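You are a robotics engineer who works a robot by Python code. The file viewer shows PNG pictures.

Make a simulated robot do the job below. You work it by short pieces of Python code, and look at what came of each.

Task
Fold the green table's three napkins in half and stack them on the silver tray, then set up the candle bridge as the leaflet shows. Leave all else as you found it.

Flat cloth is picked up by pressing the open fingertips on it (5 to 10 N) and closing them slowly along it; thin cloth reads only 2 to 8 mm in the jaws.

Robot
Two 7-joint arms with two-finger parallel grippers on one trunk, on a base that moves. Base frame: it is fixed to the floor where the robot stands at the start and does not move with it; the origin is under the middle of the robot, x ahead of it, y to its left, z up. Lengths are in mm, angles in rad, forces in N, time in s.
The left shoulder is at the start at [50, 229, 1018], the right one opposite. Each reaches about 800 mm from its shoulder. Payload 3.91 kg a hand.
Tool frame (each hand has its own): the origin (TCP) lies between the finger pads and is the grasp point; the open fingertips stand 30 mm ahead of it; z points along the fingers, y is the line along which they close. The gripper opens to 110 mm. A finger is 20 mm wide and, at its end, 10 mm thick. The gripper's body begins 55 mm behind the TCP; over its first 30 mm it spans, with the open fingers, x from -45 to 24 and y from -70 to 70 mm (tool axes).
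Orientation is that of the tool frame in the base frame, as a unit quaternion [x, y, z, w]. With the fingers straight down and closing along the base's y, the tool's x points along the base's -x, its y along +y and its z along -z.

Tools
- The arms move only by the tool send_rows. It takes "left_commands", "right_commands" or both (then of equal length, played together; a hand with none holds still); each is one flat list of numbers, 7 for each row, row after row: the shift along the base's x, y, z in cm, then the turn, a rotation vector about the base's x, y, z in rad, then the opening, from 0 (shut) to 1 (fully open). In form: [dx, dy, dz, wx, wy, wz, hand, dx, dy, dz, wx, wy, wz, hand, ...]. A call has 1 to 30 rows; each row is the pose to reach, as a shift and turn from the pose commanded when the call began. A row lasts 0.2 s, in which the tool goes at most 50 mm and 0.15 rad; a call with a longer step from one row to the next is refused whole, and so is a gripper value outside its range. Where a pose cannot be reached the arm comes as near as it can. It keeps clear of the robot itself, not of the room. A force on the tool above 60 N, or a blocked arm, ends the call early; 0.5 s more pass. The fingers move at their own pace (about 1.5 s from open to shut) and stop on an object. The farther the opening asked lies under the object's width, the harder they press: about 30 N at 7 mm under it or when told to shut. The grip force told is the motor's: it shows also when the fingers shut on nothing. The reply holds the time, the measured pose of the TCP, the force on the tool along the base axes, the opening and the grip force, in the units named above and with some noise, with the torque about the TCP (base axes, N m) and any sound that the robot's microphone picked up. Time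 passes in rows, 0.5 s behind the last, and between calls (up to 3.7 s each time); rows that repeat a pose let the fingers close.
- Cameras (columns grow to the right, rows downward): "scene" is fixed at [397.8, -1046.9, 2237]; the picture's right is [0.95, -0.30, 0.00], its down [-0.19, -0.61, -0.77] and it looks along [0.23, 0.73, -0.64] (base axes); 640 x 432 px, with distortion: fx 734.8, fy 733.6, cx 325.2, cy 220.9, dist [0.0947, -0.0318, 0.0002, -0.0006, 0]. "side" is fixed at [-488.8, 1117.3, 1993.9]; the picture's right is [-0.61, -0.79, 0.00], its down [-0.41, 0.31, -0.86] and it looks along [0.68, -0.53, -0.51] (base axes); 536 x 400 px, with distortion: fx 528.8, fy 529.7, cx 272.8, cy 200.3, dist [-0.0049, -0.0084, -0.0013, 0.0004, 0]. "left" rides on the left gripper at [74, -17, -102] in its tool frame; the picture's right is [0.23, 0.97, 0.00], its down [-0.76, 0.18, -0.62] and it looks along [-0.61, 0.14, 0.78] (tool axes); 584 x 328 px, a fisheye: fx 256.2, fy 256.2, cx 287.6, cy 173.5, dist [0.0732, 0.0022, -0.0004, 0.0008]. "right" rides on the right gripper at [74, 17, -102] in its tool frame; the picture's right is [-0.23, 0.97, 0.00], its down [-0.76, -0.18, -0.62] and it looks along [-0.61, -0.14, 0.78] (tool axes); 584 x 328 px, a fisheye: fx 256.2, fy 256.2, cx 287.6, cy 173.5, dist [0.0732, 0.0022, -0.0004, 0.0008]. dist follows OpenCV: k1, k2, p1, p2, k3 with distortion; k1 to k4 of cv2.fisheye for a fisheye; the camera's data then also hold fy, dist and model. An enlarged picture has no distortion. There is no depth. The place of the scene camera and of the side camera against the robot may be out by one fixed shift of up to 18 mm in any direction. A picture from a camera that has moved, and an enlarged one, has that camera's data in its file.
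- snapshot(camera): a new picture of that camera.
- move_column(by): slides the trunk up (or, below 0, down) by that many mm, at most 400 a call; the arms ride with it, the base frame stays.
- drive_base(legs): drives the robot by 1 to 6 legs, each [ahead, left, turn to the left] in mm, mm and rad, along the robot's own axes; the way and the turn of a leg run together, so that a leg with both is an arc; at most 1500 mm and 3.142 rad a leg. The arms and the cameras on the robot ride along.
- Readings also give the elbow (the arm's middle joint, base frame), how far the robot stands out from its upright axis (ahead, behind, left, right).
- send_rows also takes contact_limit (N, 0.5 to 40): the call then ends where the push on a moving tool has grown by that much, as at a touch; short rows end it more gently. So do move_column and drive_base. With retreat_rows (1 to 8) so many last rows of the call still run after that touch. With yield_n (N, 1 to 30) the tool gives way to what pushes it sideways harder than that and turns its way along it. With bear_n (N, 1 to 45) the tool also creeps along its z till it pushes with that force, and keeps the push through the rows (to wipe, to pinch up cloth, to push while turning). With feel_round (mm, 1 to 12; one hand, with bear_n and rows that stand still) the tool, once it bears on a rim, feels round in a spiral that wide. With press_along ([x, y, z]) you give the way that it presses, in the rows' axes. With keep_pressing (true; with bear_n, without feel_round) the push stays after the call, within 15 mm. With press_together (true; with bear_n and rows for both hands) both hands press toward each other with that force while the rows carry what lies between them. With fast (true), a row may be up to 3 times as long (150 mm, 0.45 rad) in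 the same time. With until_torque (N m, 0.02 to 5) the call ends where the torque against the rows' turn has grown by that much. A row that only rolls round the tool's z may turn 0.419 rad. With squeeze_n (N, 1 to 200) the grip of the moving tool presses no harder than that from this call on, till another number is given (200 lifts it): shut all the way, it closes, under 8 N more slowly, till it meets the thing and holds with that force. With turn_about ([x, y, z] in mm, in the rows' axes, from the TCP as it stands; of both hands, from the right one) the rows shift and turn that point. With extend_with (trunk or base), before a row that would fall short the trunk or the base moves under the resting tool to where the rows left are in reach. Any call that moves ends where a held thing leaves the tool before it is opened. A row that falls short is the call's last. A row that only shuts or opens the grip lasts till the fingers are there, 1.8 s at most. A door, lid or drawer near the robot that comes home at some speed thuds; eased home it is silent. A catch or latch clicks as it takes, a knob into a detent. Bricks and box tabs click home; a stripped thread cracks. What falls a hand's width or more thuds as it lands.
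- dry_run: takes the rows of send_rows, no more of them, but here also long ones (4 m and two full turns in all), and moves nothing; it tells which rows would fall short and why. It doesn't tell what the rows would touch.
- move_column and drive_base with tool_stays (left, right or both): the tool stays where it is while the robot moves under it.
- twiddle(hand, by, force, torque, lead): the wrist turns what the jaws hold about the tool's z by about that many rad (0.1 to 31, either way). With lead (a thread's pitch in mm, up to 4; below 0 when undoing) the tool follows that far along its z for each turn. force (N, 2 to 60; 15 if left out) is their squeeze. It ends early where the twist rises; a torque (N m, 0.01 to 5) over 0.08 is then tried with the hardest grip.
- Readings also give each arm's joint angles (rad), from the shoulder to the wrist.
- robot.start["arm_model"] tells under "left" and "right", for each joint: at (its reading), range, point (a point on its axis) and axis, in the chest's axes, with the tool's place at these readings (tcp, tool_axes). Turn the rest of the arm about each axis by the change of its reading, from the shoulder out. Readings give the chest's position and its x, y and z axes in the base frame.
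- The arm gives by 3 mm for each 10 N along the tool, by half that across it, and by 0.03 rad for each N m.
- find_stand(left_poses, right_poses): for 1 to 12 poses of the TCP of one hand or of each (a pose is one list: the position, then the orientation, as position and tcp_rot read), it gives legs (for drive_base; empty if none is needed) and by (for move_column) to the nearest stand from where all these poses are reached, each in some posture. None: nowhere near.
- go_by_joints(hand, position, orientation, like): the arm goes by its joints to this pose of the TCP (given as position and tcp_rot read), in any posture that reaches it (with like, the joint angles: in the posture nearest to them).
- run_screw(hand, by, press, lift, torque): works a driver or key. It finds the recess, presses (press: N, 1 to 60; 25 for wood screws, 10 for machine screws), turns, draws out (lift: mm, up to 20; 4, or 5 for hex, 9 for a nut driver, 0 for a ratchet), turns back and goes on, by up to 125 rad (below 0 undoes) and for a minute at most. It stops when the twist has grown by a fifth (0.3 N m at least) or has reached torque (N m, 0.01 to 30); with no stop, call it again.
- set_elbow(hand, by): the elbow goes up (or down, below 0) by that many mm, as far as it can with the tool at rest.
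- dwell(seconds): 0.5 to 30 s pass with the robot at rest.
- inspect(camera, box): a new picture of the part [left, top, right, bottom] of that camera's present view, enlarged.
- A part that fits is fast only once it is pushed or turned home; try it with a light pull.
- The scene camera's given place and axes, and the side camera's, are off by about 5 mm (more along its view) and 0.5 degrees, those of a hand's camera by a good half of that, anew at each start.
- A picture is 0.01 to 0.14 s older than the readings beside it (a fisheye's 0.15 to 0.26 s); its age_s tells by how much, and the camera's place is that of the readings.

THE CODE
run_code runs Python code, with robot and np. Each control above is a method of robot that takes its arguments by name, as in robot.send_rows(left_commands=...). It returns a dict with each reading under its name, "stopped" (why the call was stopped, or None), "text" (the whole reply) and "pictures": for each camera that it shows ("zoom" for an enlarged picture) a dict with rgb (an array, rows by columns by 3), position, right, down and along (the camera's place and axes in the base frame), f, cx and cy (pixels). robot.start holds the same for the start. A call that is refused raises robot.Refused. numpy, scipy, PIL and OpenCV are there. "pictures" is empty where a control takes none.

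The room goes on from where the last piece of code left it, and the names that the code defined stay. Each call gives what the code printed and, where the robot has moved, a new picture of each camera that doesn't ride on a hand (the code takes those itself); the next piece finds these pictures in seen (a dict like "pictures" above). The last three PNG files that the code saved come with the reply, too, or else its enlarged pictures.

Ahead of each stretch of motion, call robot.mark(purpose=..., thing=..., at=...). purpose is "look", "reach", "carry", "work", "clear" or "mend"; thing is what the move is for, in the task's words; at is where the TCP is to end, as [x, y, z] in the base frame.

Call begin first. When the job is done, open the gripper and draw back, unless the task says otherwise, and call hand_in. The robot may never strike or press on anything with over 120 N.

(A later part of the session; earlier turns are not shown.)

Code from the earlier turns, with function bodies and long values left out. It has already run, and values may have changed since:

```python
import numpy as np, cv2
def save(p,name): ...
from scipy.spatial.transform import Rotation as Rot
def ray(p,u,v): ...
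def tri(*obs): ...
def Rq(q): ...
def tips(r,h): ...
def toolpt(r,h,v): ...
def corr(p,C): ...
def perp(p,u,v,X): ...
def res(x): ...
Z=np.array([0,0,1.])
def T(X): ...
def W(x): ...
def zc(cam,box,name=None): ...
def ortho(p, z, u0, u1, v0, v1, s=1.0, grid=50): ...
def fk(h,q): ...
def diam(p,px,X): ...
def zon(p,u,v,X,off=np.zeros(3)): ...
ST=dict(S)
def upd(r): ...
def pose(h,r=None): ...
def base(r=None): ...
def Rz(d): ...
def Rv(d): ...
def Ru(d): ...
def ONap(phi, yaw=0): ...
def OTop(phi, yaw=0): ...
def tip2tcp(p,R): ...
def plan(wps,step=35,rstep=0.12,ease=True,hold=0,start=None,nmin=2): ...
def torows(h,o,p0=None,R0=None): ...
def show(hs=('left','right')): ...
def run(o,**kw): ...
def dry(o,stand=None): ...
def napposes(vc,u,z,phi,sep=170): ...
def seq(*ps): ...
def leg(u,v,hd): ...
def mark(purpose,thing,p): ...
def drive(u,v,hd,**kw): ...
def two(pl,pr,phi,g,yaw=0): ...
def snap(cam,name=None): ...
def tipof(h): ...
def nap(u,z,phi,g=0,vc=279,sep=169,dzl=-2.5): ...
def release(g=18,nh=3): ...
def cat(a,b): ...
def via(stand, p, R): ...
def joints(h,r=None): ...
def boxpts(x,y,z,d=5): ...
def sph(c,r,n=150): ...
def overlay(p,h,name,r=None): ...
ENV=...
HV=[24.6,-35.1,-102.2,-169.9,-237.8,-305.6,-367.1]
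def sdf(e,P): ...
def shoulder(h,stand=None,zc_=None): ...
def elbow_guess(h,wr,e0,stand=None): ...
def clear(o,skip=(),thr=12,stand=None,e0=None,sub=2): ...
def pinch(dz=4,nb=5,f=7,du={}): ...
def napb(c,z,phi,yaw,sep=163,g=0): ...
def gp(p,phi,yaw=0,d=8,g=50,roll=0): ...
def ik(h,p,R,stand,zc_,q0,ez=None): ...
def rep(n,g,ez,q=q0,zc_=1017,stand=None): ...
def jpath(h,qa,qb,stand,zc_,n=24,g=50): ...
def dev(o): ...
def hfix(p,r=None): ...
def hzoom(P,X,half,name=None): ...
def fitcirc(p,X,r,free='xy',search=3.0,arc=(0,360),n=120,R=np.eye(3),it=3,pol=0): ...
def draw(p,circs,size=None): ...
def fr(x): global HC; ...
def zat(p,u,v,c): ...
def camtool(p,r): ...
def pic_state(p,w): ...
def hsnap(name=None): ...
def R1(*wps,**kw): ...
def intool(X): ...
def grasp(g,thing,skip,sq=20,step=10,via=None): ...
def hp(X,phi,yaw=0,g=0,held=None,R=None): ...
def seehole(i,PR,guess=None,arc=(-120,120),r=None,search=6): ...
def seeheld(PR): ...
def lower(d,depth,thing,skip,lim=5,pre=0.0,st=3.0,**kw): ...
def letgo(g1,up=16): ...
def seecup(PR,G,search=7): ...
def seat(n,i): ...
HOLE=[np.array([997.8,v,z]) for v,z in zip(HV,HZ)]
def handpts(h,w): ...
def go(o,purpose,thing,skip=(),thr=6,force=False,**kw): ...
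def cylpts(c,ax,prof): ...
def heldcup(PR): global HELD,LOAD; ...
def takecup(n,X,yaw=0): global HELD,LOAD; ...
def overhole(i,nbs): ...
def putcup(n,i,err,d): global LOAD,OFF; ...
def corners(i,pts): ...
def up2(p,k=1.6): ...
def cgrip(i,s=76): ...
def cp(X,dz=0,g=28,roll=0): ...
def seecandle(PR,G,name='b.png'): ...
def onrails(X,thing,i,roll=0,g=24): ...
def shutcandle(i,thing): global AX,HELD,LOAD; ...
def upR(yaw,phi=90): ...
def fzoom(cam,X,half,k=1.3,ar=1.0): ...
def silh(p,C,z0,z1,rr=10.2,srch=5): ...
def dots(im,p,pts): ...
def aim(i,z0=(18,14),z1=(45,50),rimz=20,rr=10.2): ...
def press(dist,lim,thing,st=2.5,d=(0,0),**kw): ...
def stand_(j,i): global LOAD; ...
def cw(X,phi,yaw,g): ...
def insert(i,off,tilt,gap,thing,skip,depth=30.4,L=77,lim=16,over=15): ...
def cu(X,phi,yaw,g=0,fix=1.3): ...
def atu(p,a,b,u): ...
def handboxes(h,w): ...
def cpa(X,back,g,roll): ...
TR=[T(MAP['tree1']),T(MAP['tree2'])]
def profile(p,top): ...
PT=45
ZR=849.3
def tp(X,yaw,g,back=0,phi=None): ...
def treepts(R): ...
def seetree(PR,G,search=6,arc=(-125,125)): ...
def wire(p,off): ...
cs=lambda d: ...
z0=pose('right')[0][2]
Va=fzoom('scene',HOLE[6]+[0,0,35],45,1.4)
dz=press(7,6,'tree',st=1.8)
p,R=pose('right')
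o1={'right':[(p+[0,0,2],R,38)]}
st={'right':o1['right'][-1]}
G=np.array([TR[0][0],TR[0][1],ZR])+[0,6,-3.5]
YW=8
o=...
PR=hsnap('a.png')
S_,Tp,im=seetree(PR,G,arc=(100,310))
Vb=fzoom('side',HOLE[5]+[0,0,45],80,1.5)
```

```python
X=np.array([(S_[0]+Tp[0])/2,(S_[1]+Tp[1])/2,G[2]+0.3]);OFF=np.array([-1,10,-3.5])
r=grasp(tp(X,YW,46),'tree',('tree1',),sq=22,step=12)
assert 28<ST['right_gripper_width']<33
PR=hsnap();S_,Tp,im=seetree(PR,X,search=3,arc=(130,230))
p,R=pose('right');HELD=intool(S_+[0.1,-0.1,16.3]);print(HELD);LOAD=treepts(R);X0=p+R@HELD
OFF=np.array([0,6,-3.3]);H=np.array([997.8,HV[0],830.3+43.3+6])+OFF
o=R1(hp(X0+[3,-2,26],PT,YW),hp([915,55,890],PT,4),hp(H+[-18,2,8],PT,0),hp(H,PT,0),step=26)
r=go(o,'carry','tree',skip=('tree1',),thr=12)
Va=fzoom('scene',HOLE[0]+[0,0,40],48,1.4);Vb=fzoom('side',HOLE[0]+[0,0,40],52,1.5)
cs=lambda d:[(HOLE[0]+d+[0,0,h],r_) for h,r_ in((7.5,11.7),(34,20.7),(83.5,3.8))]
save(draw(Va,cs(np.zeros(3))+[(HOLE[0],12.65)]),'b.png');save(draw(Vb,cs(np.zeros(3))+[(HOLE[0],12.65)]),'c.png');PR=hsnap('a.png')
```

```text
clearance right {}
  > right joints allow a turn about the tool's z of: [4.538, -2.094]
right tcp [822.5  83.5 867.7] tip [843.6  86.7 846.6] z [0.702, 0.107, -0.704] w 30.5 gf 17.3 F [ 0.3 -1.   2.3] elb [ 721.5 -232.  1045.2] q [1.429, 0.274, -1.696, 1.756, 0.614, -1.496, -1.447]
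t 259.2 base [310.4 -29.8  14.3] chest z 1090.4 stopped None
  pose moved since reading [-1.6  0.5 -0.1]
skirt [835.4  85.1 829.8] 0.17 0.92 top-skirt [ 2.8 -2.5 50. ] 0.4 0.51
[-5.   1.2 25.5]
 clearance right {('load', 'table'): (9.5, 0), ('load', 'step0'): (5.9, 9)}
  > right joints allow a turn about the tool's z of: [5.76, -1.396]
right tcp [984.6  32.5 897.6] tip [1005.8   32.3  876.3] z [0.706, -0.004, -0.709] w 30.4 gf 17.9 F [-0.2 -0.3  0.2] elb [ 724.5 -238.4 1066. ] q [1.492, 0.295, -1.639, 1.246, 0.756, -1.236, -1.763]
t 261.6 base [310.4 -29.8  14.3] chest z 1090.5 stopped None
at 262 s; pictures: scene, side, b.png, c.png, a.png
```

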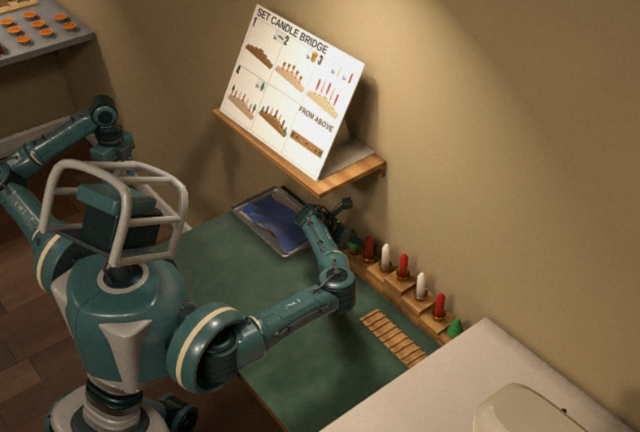

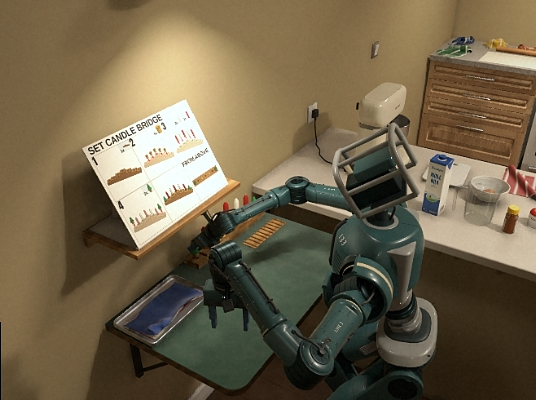

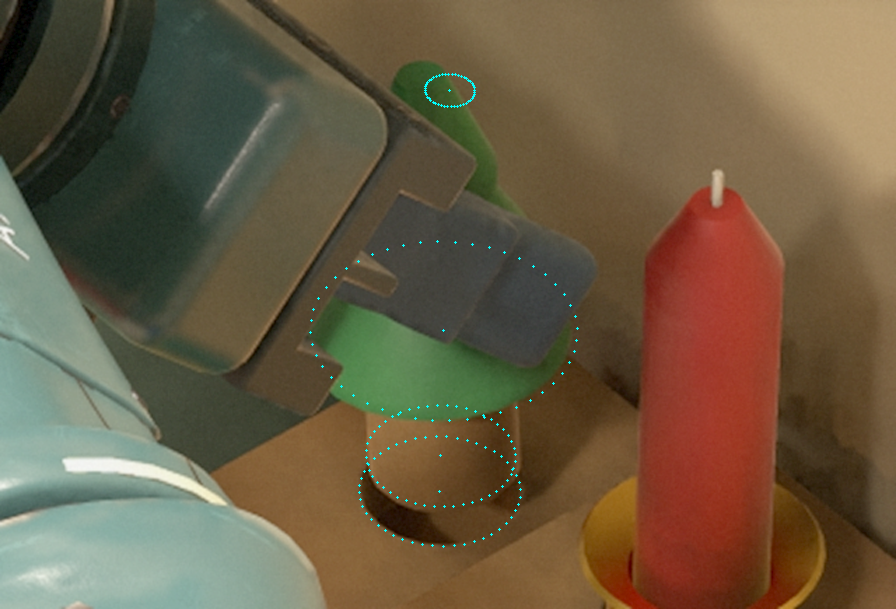

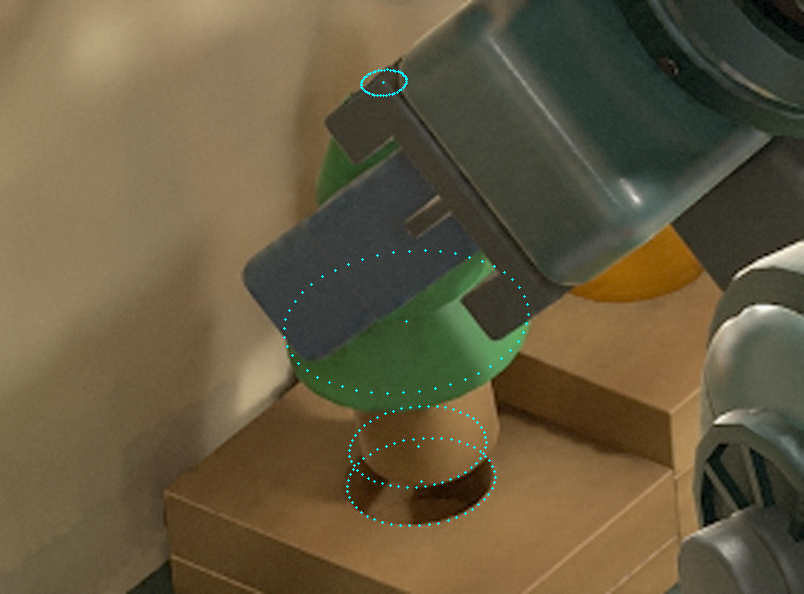

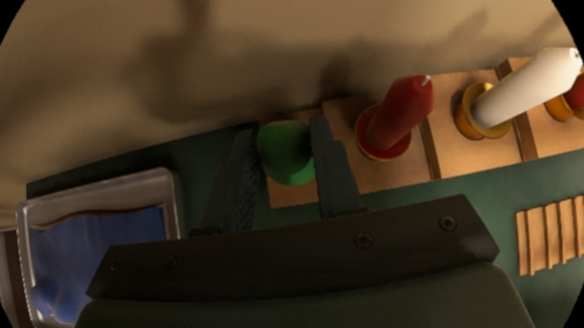

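```python
print(HOLE, OFF, HELD)
show()
```

```text
[array([997.8,  24.6, 830.3]), array([997.8, -35.1, 842.8]), array([ 997.8, -102.2,  860.4]), array([ 997.8, -169.9,  878. ]), array([ 997.8, -237.8,  860.4]), array([ 997.8, -305.6,  842.8]), array([ 997.8, -365.3,  830.3])] [ 0.   6.  -3.3] [-5.   1.2 25.5]
left tcp [ 539.7  435.3 1085.4] tip [ 539.6  435.2 1055.4] z [-0.003, -0.006, -1.0] w 69.7 gf 0.0 F [ 0.4 -0.5  0. ] elb [ 280.8  508.6 1140.9] q [2.424, 1.396, -1.883, 1.929, 1.916, -2.014, -0.815]
right tcp [983.4  32.7 897.4] tip [1004.6   32.6  876.1] z [0.707, -0.003, -0.707] w 30.4 gf 17.9 F [-0.2 -0.3  0.2] elb [ 724.5 -238.4 1066. ] q [1.492, 0.295, -1.639, 1.246, 0.756, -1.236, -1.763]
t 261.6 base [310.4 -29.8  14.3] chest z 1090.5 stopped None
at 262 s; pictures: none, as the robot has not moved
```

```python
Xc=HOLE[0]+[0,0,42]
Va=fzoom('scene',Xc,62,k=1.3); Vb=fzoom('side',Xc,62,k=1.3)
print(Va['rgb'].shape,Vb['rgb'].shape)
save(Va,'a.png');save(Vb,'b.png')
H=hsnap('right');print(H['rgb'].shape)
save(up2(H,2),'c.png')
```

```text
(566, 832, 3) (515, 697, 3)
Traceback (most recent call last):
  File "code118", line 5, in <module>
    H=hsnap('right');print(H['rgb'].shape)
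  File "code59", line 10, in hsnap
    p=snap('right',name);st=pic_state(p,ST['right_gripper_width'])
  File "code18", line 10, in snap
    if name: save(p,name)
             ~~~~^^^^^^^^
  File "code1", line 4, in save
    Image.fromarray(p['rgb'] if isinstance(p,dict) else p).save(name)
    ~~~~~~~~~~~~~~~~~~~~~~~~~~~~~~~~~~~~~~~~~~~~~~~~~~~~~~~~~~~^^^^^^
ValueError: unknown file extension:
at 262 s; pictures: a.png, b.png
```

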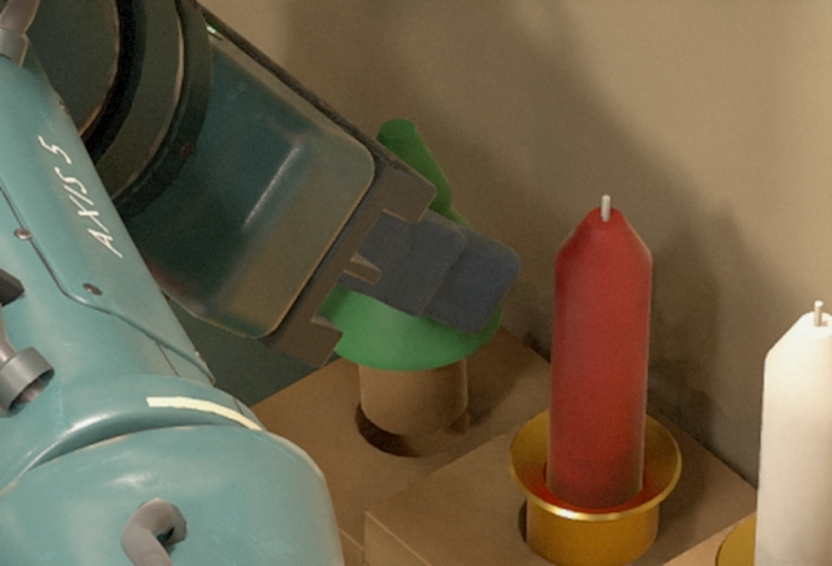

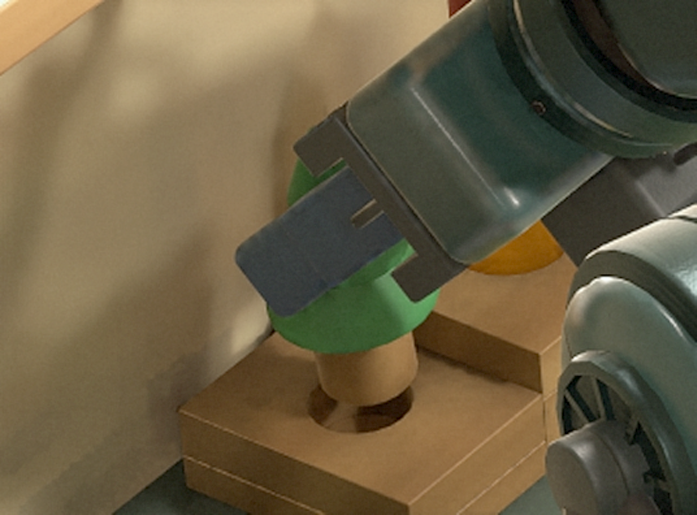

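```python
def gam(im,g=0.6): return (255*(im/255.)**g).astype(np.uint8)
def grid(im,x0,y0,x1,y1,k=3,st=20):
    c=cv2.resize(gam(im)[y0:y1,x0:x1],None,fx=k,fy=k,interpolation=cv2.INTER_CUBIC)
    for x in range((x0//st+1)*st,x1,st):
        X=int((x-x0+0.5)*k);cv2.line(c,(X,0),(X,8),(255,255,0),1);cv2.putText(c,str(x),(X-12,20),0,0.38,(255,255,0),1)
    for y in range((y0//st+1)*st,y1,st):
        Y=int((y-y0+0.5)*k);cv2.line(c,(0,Y),(8,Y),(255,255,0),1);cv2.putText(c,str(y),(10,Y+4),0,0.38,(255,255,0),1)
    for x in range((x0//st+1)*st,x1,st):
        for y in range((y0//st+1)*st,y1,st):
            cv2.circle(c,(int((x-x0+0.5)*k),int((y-y0+0.5)*k)),1,(255,255,255),-1)
    return c
save(grid(Va['rgb'],290,100,550,480,k=3),'a.png');save(grid(Vb['rgb'],230,130,470,450,k=3),'b.png')
H=hsnap();save(up2(H,2),'c.png')
```

```text
at 262 s; pictures: a.png, b.png, c.png
```

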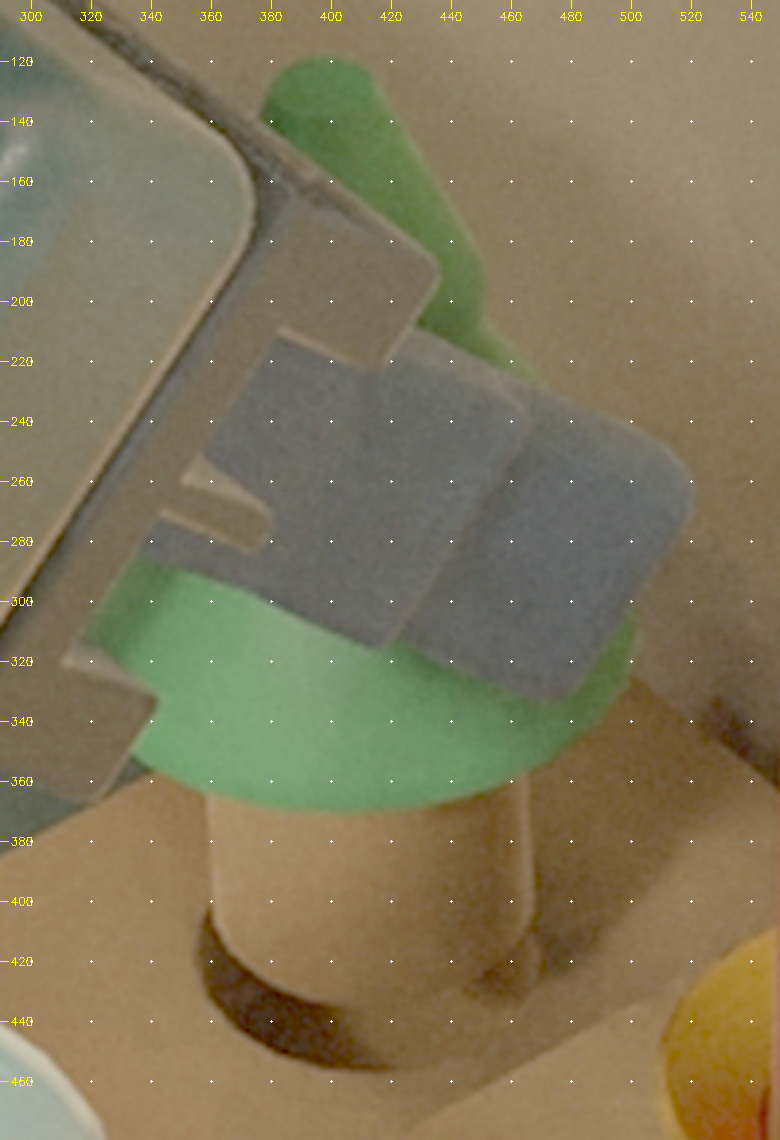

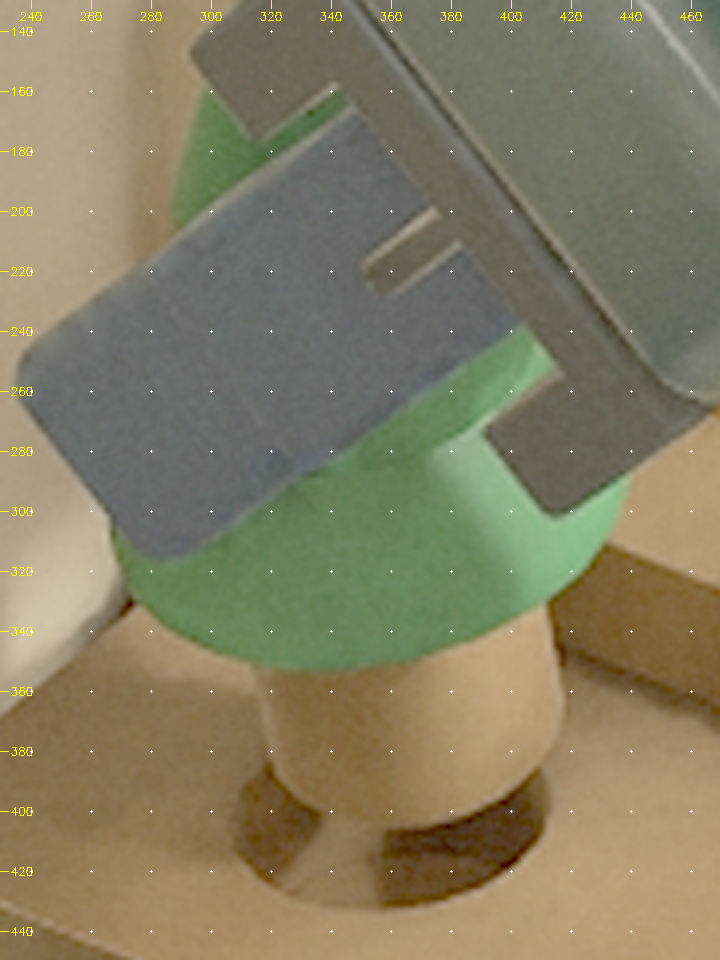

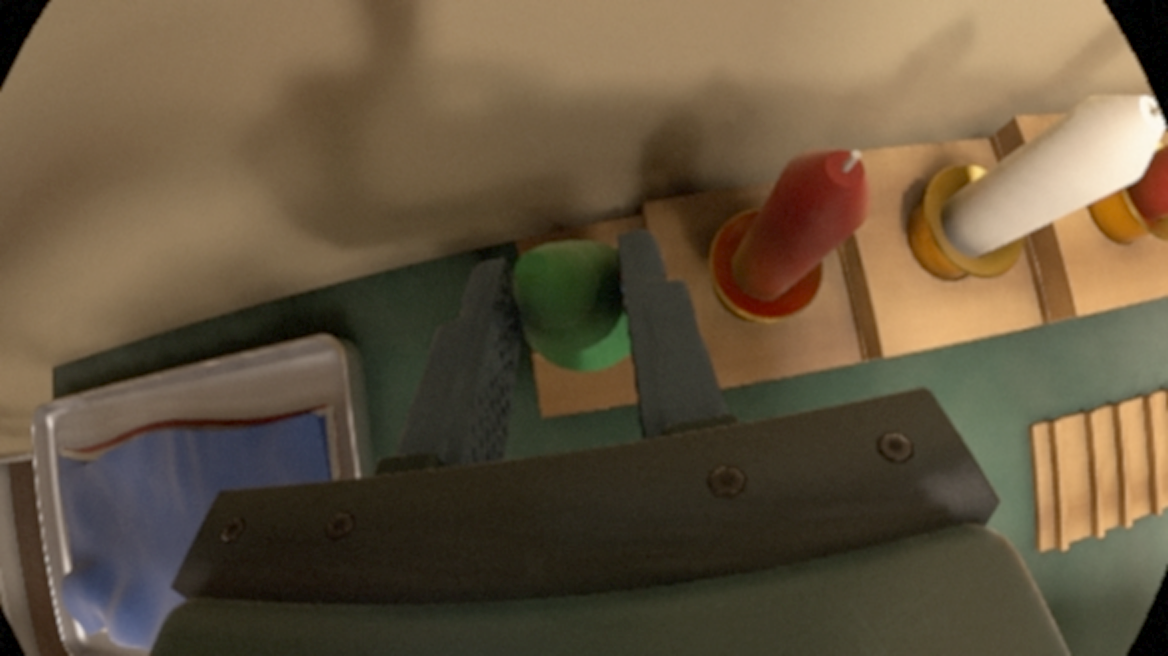

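```python
from scipy.optimize import least_squares
A_=dict(bot=[(360.5,402),(365,414),(375,424),(388,431),(402,434.5),(467,398),(465,409)],
 side=[(358.7,366),(360,395),(465.5,358),(467.5,393)],
 sk=[(334,350),(345,358),(360,365),(380,369),(405,370.5),(430,368),(460,359.5),(480,347),(495,331),(501,313)],
 top=[(377,135),(382,124),(398,118.5),(411,123),(415,132)],
 hole=[(355,415),(358,428),(367,440),(383,450.5),(403,455.5),(420,456.5),(470,420),(359,402)])
B_=dict(bot=[(320,382),(326,393),(340,402),(360,406),(380,403),(398,396),(411,385),(417.5,370)],
 side=[(314,353),(318,375),(411.5,331),(417,360)],
 sk=[(266.5,308),(270,323),(282,337),(300,347),(320,352),(345,353),(370,349),(395,340),(415,328),(432,310),(439,290)],
 top=[],
 hole=[(307.5,405),(312,417),(325,427),(345,432),(365,431.5),(385,426),(402,416),(411,404),(412.5,395),(315,389)])
def cres(p,pts,C,n,r):
    out=[]
    for q in pts:
        o,d=ray(p,*q);X=o+d*((C-o)@n)/(d@n);out.append(np.linalg.norm(X-C)-r)
    return out
def sres(p,pts,C,n,r):
    out=[]
    for q in pts:
        o,d=ray(p,*q);m=np.cross(d,n);m/=np.linalg.norm(m);out.append(abs((o-C)@m)-r)
    return out
def treefit(obs,x0=None):
    def f(x):
        b=x[:3];n=np.array([x[3],x[4],1]);n/=np.linalg.norm(n);rt,hs,rs,ht,rtop,rh=x[5:11];r=[]
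        for i,(p,D) in enumerate(obs):
            sh=T(p['right'])*x[11+2*i]+T(p['down'])*x[12+2*i]
            r+=cres(p,D['bot'],b+sh,n,rt)+sres(p,D['side'],b+sh,n,rt)+cres(p,D['sk'],b+sh+hs*n,n,rs)+cres(p,D['top'],b+sh+ht*n,n,rtop)+cres(p,D['hole'],HOLE[0]+sh,np.array([0,0,1.]),rh)
        return r+[(ht-76)*0.1,(hs-26.5)*0.1]
    s=least_squares(f,np.r_[HOLE[0]+[0,0,7.5],0,0,11.7,26.5,20.7,76,3.8,12.6,0,0,0,0]);x=s.x
    print('bottom-hole',(x[:3]-HOLE[0]).round(2),'tilt deg',np.degrees(x[3:5]).round(2),'dims',x[5:11].round(2),'cam sh',x[11:].round(2),'rms',np.sqrt(np.mean(s.fun**2)).round(2));return x
xT=treefit([(Va,A_),(Vb,B_)])
```

```text
bottom-hole [-4173.9   205.     -3.1] tilt deg [-12.8  -0.9] dims [   1.6   25.8   24.5   75.9   75.5 4181.6] cam sh [ 3585.1 -1881.5 -2754.  -1337.5] rms 0.06
at 262 s; pictures: none, as the robot has not moved
```

```python
def treefit(obs,x0=None):
    X0=np.r_[0,0,7.5,0,0,11.7,26.5,20.7,76,3.8,12.6,0,0,0,0]
    sig=np.r_[10,10,10,.3,.3,1,3,1,3,1,1,2,2,2,2]
    def f(x):
        b=x[:3]+HOLE[0];n=np.array([x[3],x[4],1]);n/=np.linalg.norm(n);rt,hs,rs,ht,rtop,rh=x[5:11];r=[]
        for i,(p,D) in enumerate(obs):
            sh=T(p['right'])*x[11+2*i]+T(p['down'])*x[12+2*i]
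            r+=cres(p,D['bot'],b+sh,n,rt)+sres(p,D['side'],b+sh,n,rt)+cres(p,D['sk'],b+sh+hs*n,n,rs)+cres(p,D['top'],b+sh+ht*n,n,rtop)+cres(p,D['hole'],HOLE[0]+sh,np.array([0,0,1.]),rh)
        return np.r_[np.array(r)/0.25,(x-X0)/sig]
    s=least_squares(f,X0,x_scale=sig,bounds=(X0-4*sig,X0+4*sig));x=s.x
    print('bottom-hole',np.round(x[:3],2).tolist(),'tilt deg',np.degrees(x[3:5]).round(2).tolist(),'dims',x[5:11].round(2).tolist(),'cam sh',x[11:].round(2).tolist(),'rms',(0.25*np.sqrt(np.mean(s.fun[:-15]**2))).round(2))
    C=np.linalg.inv(s.jac.T@s.jac);print('sd',np.sqrt(np.diag(C))[:5]*[1,1,1,57,57]);return x
print(T(Va['right']),np.linalg.norm(T(Va['right'])))
xT=treefit([(Va,A_),(Vb,B_)])
def ovl(p,x,i):
    b=x[:3]+HOLE[0];n=np.array([x[3],x[4],1]);n/=np.linalg.norm(n);Rn=Rot.align_vectors([n],[[0,0,1]])[0].as_matrix()
    sh=T(p['right'])*x[11+2*i]+T(p['down'])*x[12+2*i]
    return draw(p,[(b+sh,x[5],Rn),(b+sh+x[6]*n,x[7],Rn),(b+sh+x[8]*n,x[9],Rn),(HOLE[0]+sh,x[10])])
save(ovl(Va,xT,0),'a.png');save(ovl(Vb,xT,1),'b.png')
```

```text
[ 0.8 -0.6 -0. ] 0.9999484186696832
bottom-hole [-40.0, 40.0, 47.5] tilt deg [-57.94, -5.49] dims [15.7, 38.44, 24.7, 88.0, 7.8, 16.6] cam sh [-8.0, -8.0, -8.0, 8.0] rms 272.23
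sd [2.  1.3 1.  0.2 0.5]
at 262 s; pictures: a.png, b.png
```

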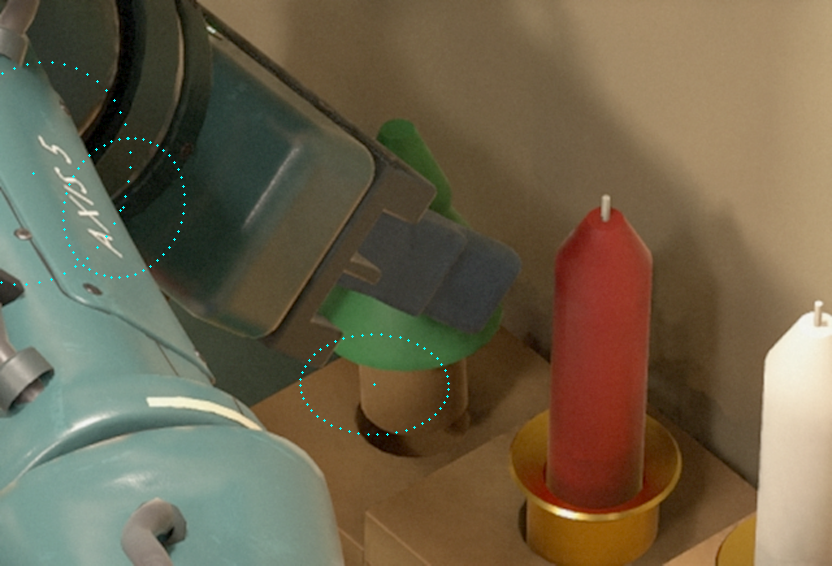

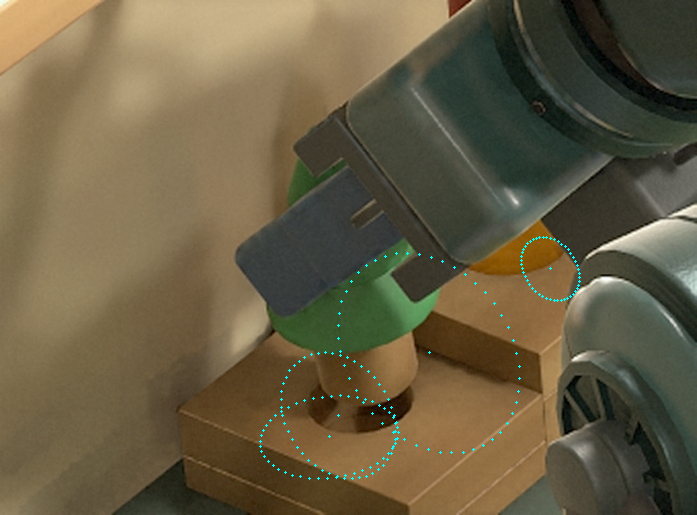

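```python
def rayT(p,q):
    o,d=ray(p,*q);return T(o),T(o+d)-T(o)
def cres(p,pts,C,n,r):
    out=[]
    for q in pts:
        o,d=rayT(p,q);X=o+d*((C-o)@n)/(d@n);out.append(np.linalg.norm(X-C)-r)
    return out
def sres(p,pts,C,n,r):
    out=[]
    for q in pts:
        o,d=rayT(p,q);m=np.cross(d,n);m/=np.linalg.norm(m);out.append(abs((o-C)@m)-r)
    return out
xT=treefit([(Va,A_),(Vb,B_)])
save(ovl(Va,xT,0),'a.png');save(ovl(Vb,xT,1),'b.png')
```

```text
bottom-hole [-1.51, -2.36, 7.48] tilt deg [0.03, 6.46] dims [11.88, 24.81, 20.75, 75.09, 4.25, 12.68] cam sh [0.47, -0.35, -0.46, -0.6] rms 0.13
sd [0.1 0.1 0.2 0.2 0.2]
at 262 s; pictures: a.png, b.png
```

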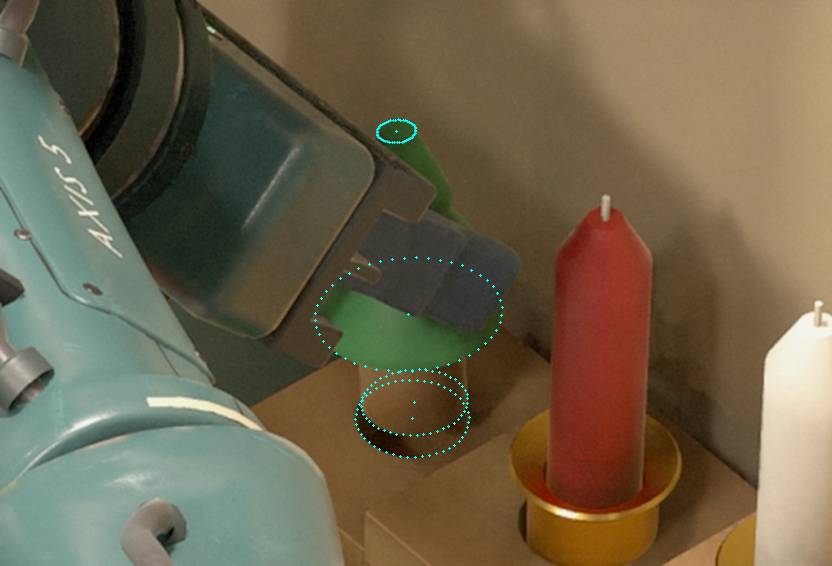

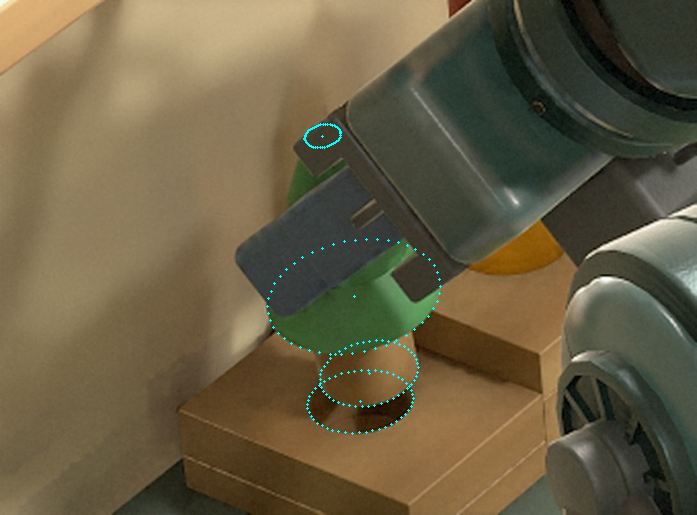

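```python
p,R=pose('right')
b=HOLE[0]+xT[:3]+OFF
dR=Rot.from_rotvec([xT[4],-xT[3],0]).as_matrix()
b2=HOLE[0]+[0,0,4.0]+OFF
p2=b2+dR@(p-b);R2=dR@R
print(p,p2)
o=R1((p2,R2,0),rstep=0.04)
# preview the clearance at the final depth
clear({'right':[(p2-OFF-[0,0,k],R2,30.4) for k in (0,8,17)]},skip=('tree1','step0'),thr=12)
clear({'right':[(p2-OFF-[0,0,17],R2,38)]},skip=('tree1','step0'),thr=12)
print(dry(o)['text'],len(o['right']))
```

```text
[983.4  32.7 897.4] [984.9  28.  894. ]
 clearance right {('load', 'step1'): (5.7, 2), ('finger', 'step1'): (6.9, 2), ('load', 'table'): (10.4, 2), ('finger', 'cupA'): (10.6, 2)}
 clearance right {('load', 'table'): (10.4, 0), ('finger', 'step1'): (6.2, 0), ('load', 'step1'): (5.7, 0), ('finger', 'cupA'): (7.0, 0), ('finger', 'candle0'): (11.7, 0)}
every row is in reach 5
at 262 s; pictures: scene, side
```

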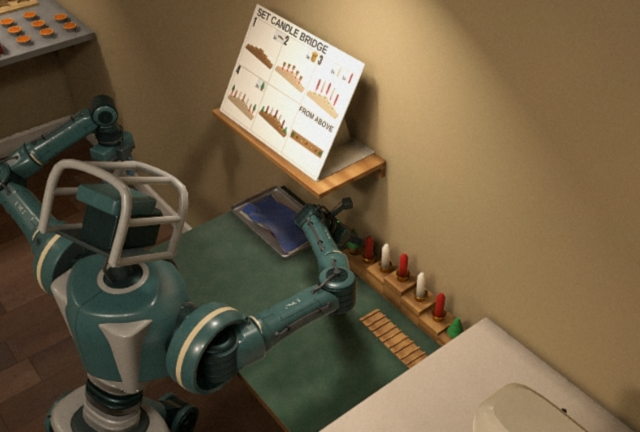

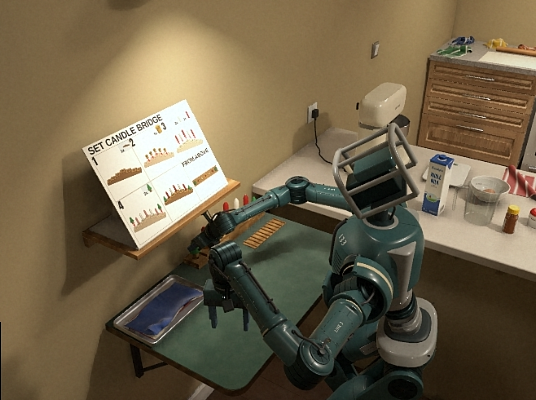

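```python
r=go(o,'carry','tree',skip=('tree1','step0'),contact_limit=6)
Va=fzoom('scene',Xc,62,k=1.3); Vb=fzoom('side',Xc,62,k=1.3)
xP=xT.copy();xP[:5]=[0,0,4,0,0]
def ov2(p,x,i,box):
    q=dict(p);q['rgb']=gam(p['rgb']);im=ovl(q,x,i);x0,y0,x1,y1=box
    return cv2.resize(im[y0:y1,x0:x1],None,fx=2.5,fy=2.5,interpolation=cv2.INTER_CUBIC)
save(grid(Va['rgb'],290,100,550,480,k=3),'a.png');save(grid(Vb['rgb'],230,130,470,450,k=3),'b.png')
a=ov2(Va,xP,0,(290,100,550,480));b_=ov2(Vb,xP,1,(230,90,470,470));save(np.hstack([a,b_]),'c.png')
```

```text
clearance right {}
  > right joints allow a turn about the tool's z of: [5.76, -1.571]
right tcp [986.1  27.4 894.6] tip [1007.2   29.8  873.4] z [0.703, 0.079, -0.706] w 30.4 gf 17.4 F [ 0.1 -0.3 -0.1] elb [ 722.7 -257.  1058. ] q [1.464, 0.358, -1.602, 1.299, 0.745, -1.162, -1.705]
t 263.1 base [310.4 -29.8  14.3] chest z 1090.4 stopped None
at 263 s; pictures: scene, side, a.png, b.png, c.png
```

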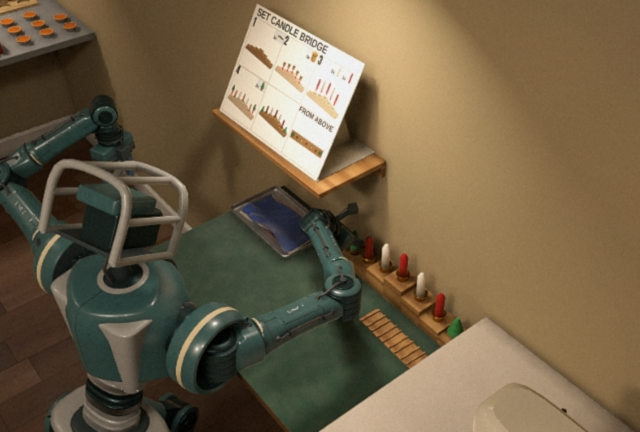

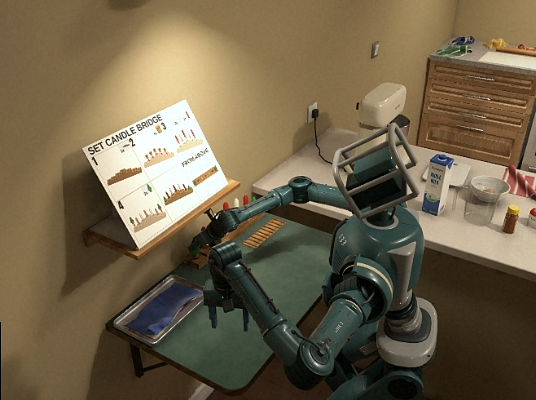

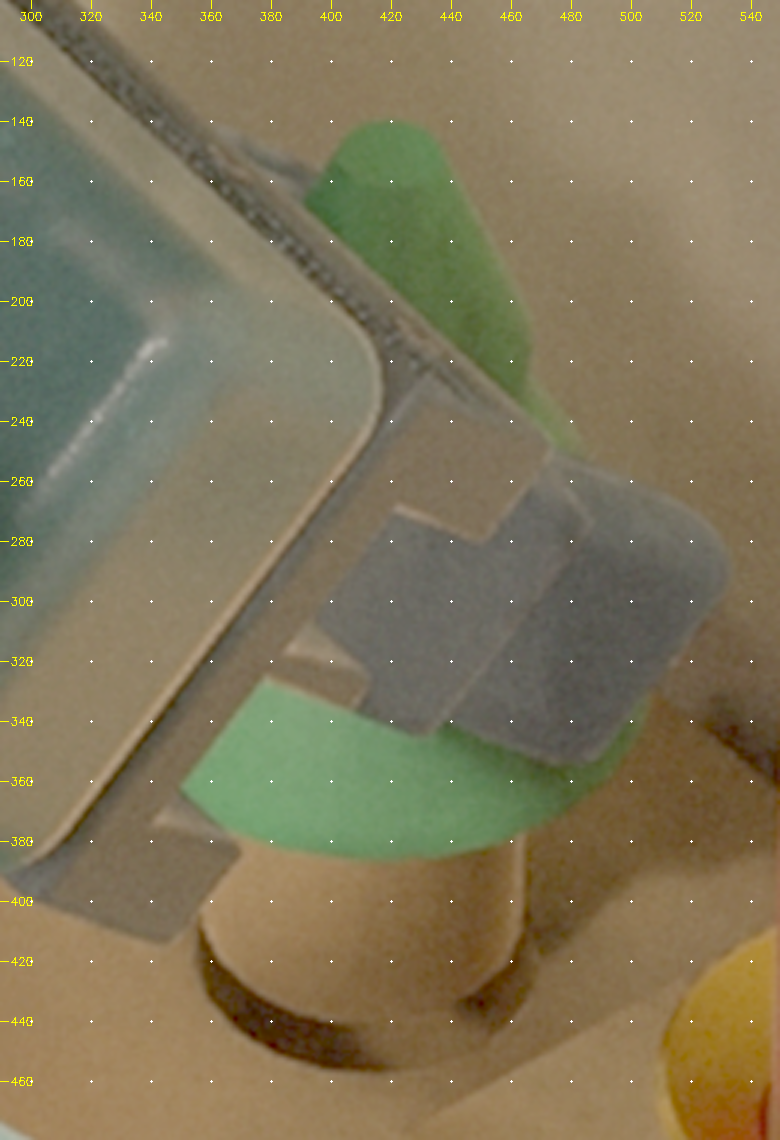

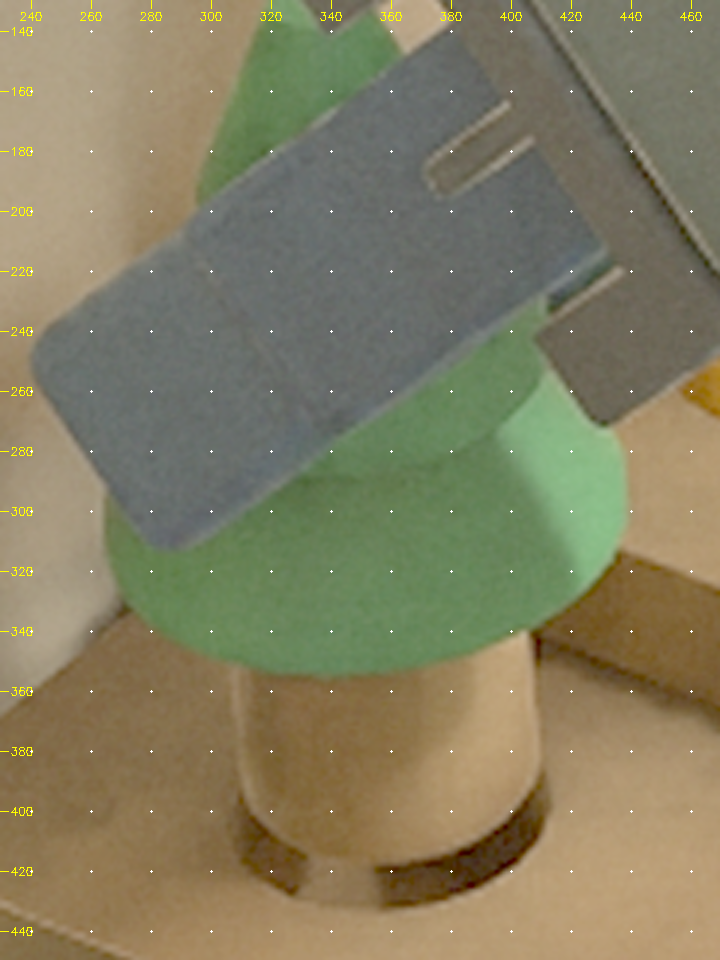

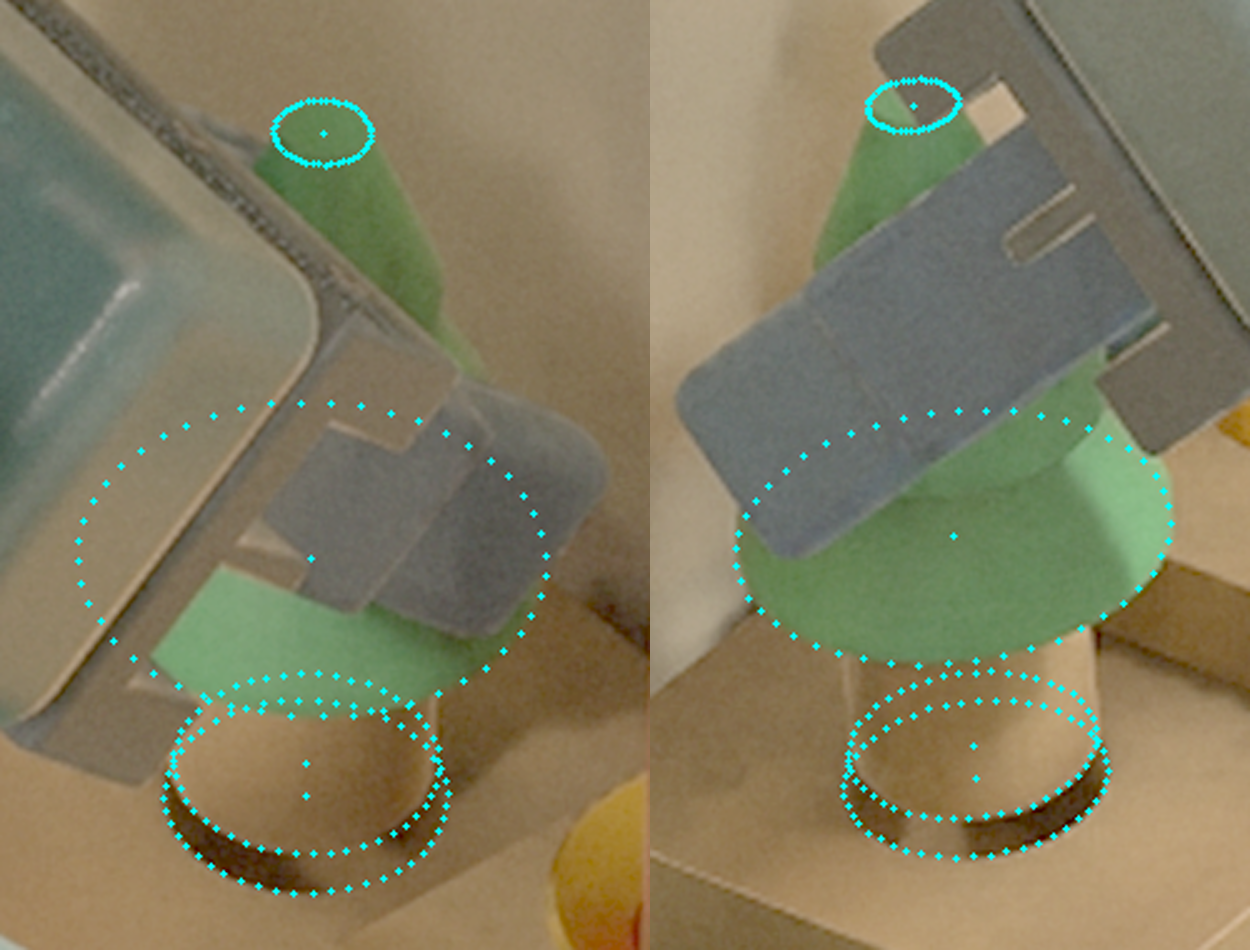

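```python
r=lower((0,0),20,'tree',('tree1','step0'),lim=6,pre=1)
Va=fzoom('scene',Xc,62,k=1.3); Vb=fzoom('side',Xc,62,k=1.3)
xP[:5]=[0,0,-12,0,0]
a=ov2(Va,xP,0,(290,150,550,500));b_=ov2(Vb,xP,1,(230,120,470,470));save(np.hstack([a,b_]),'c.png')
```

```text
clearance right {('load', 'step1'): (5.4, 8), ('finger', 'step1'): (4.3, 8)}
  > right joints allow a turn about the tool's z of: [5.76, -1.571]
right tcp [986.1  27.1 877.6] tip [1007.3   29.4  856.5] z [0.706, 0.078, -0.704] w 30.4 gf 17.8 F [-0.8 -0.8  5. ] elb [ 722.3 -255.7 1048.9] q [1.435, 0.351, -1.614, 1.283, 0.712, -1.136, -1.686]
t 265.2 base [310.3 -29.8  14.3] chest z 1090.6 stopped None
went down 17.0 moment [0.02, -0.11, 0.01]
at 265 s; pictures: scene, side, c.png
```

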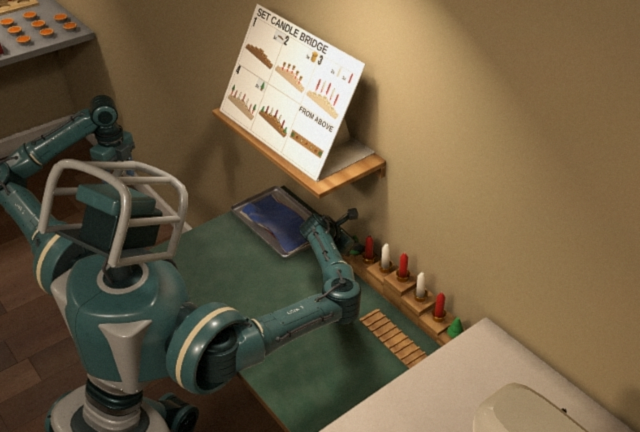

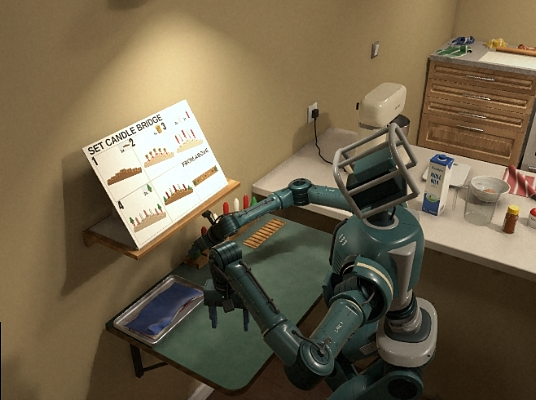

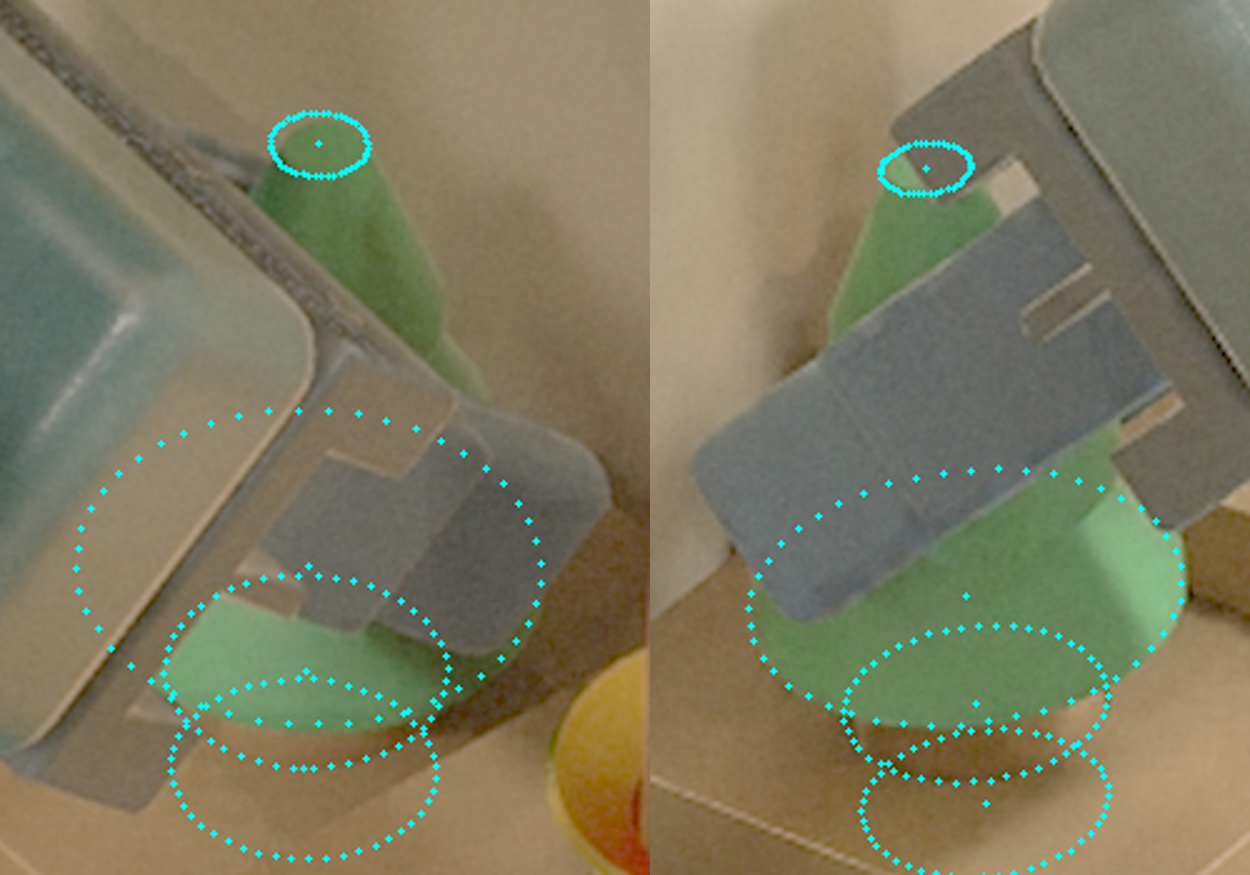

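```python
p,R=pose('right');LOAD=None
z=R[:,2]
o1={'right':[(p,R,39)]}
pe=np.array([760,-10,975.])
o2=R1((p-40*z,R,40),(p-70*z+[-15,0,-5],R,48),(pe,OTop(45,0),100),start={'right':(p,R,39)})
o=cat(o1,o2)
print(len(o['right']),dry(o)['text'])
clear({'right':[(q-OFF,Rr,g) for q,Rr,g in o['right']]},skip=('tree1',),thr=25)
```

```text
10 every row is in reach
 clearance right {('finger', 'step0'): (19.5, 0), ('finger', 'step1'): (6.7, 0), ('finger', 'cupA'): (5.7, 0), ('finger', 'candle0'): (10.1, 1), ('body', 'candle0'): (24.0, 0), ('forearm', 'shelf'): (52.1, 3), ('forearm', 'leaflet'): (74.4, 3)}
at 265 s; pictures: scene, side
```

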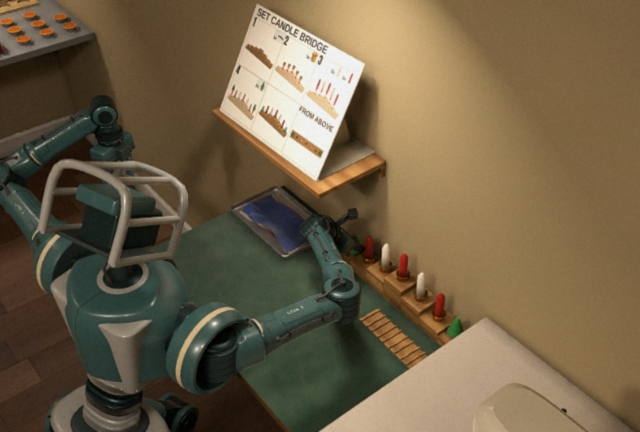

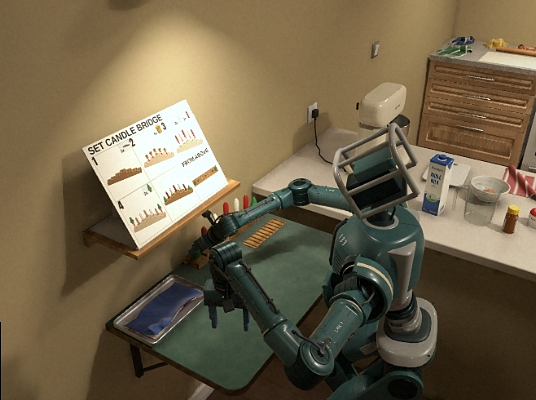

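```python
r=go(o,'clear','tree',skip=('tree1',))
Xm=np.array([997.8,-170,890.])
Va=fzoom('scene',Xm,150,k=1.3,ar=1.45); Vb=fzoom('side',Xm,170,k=1.3,ar=1.35)
save(Va,'a.png');save(Vb,'b.png');H=hsnap();save(up2(H,2),'c.png')
```

```text
clearance right {('finger', 'cupA'): (5.7, 0)}
  > right joints allow a turn about the tool's z of: [4.363, -2.094]
right tcp [760.  -10.3 971.1] tip [781.2 -10.2 949.8] z [0.705, 0.004, -0.709] w 100.1 gf 0.1 F [0.  0.4 0.1] elb [ 719.6 -296.6 1116. ] q [1.662, 0.485, -1.602, 2.196, 0.902, -1.806, -1.269]
t 268.3 base [310.4 -29.8  14.3] chest z 1090.5 stopped None
at 268 s; pictures: scene, side, a.png, b.png, c.png
```

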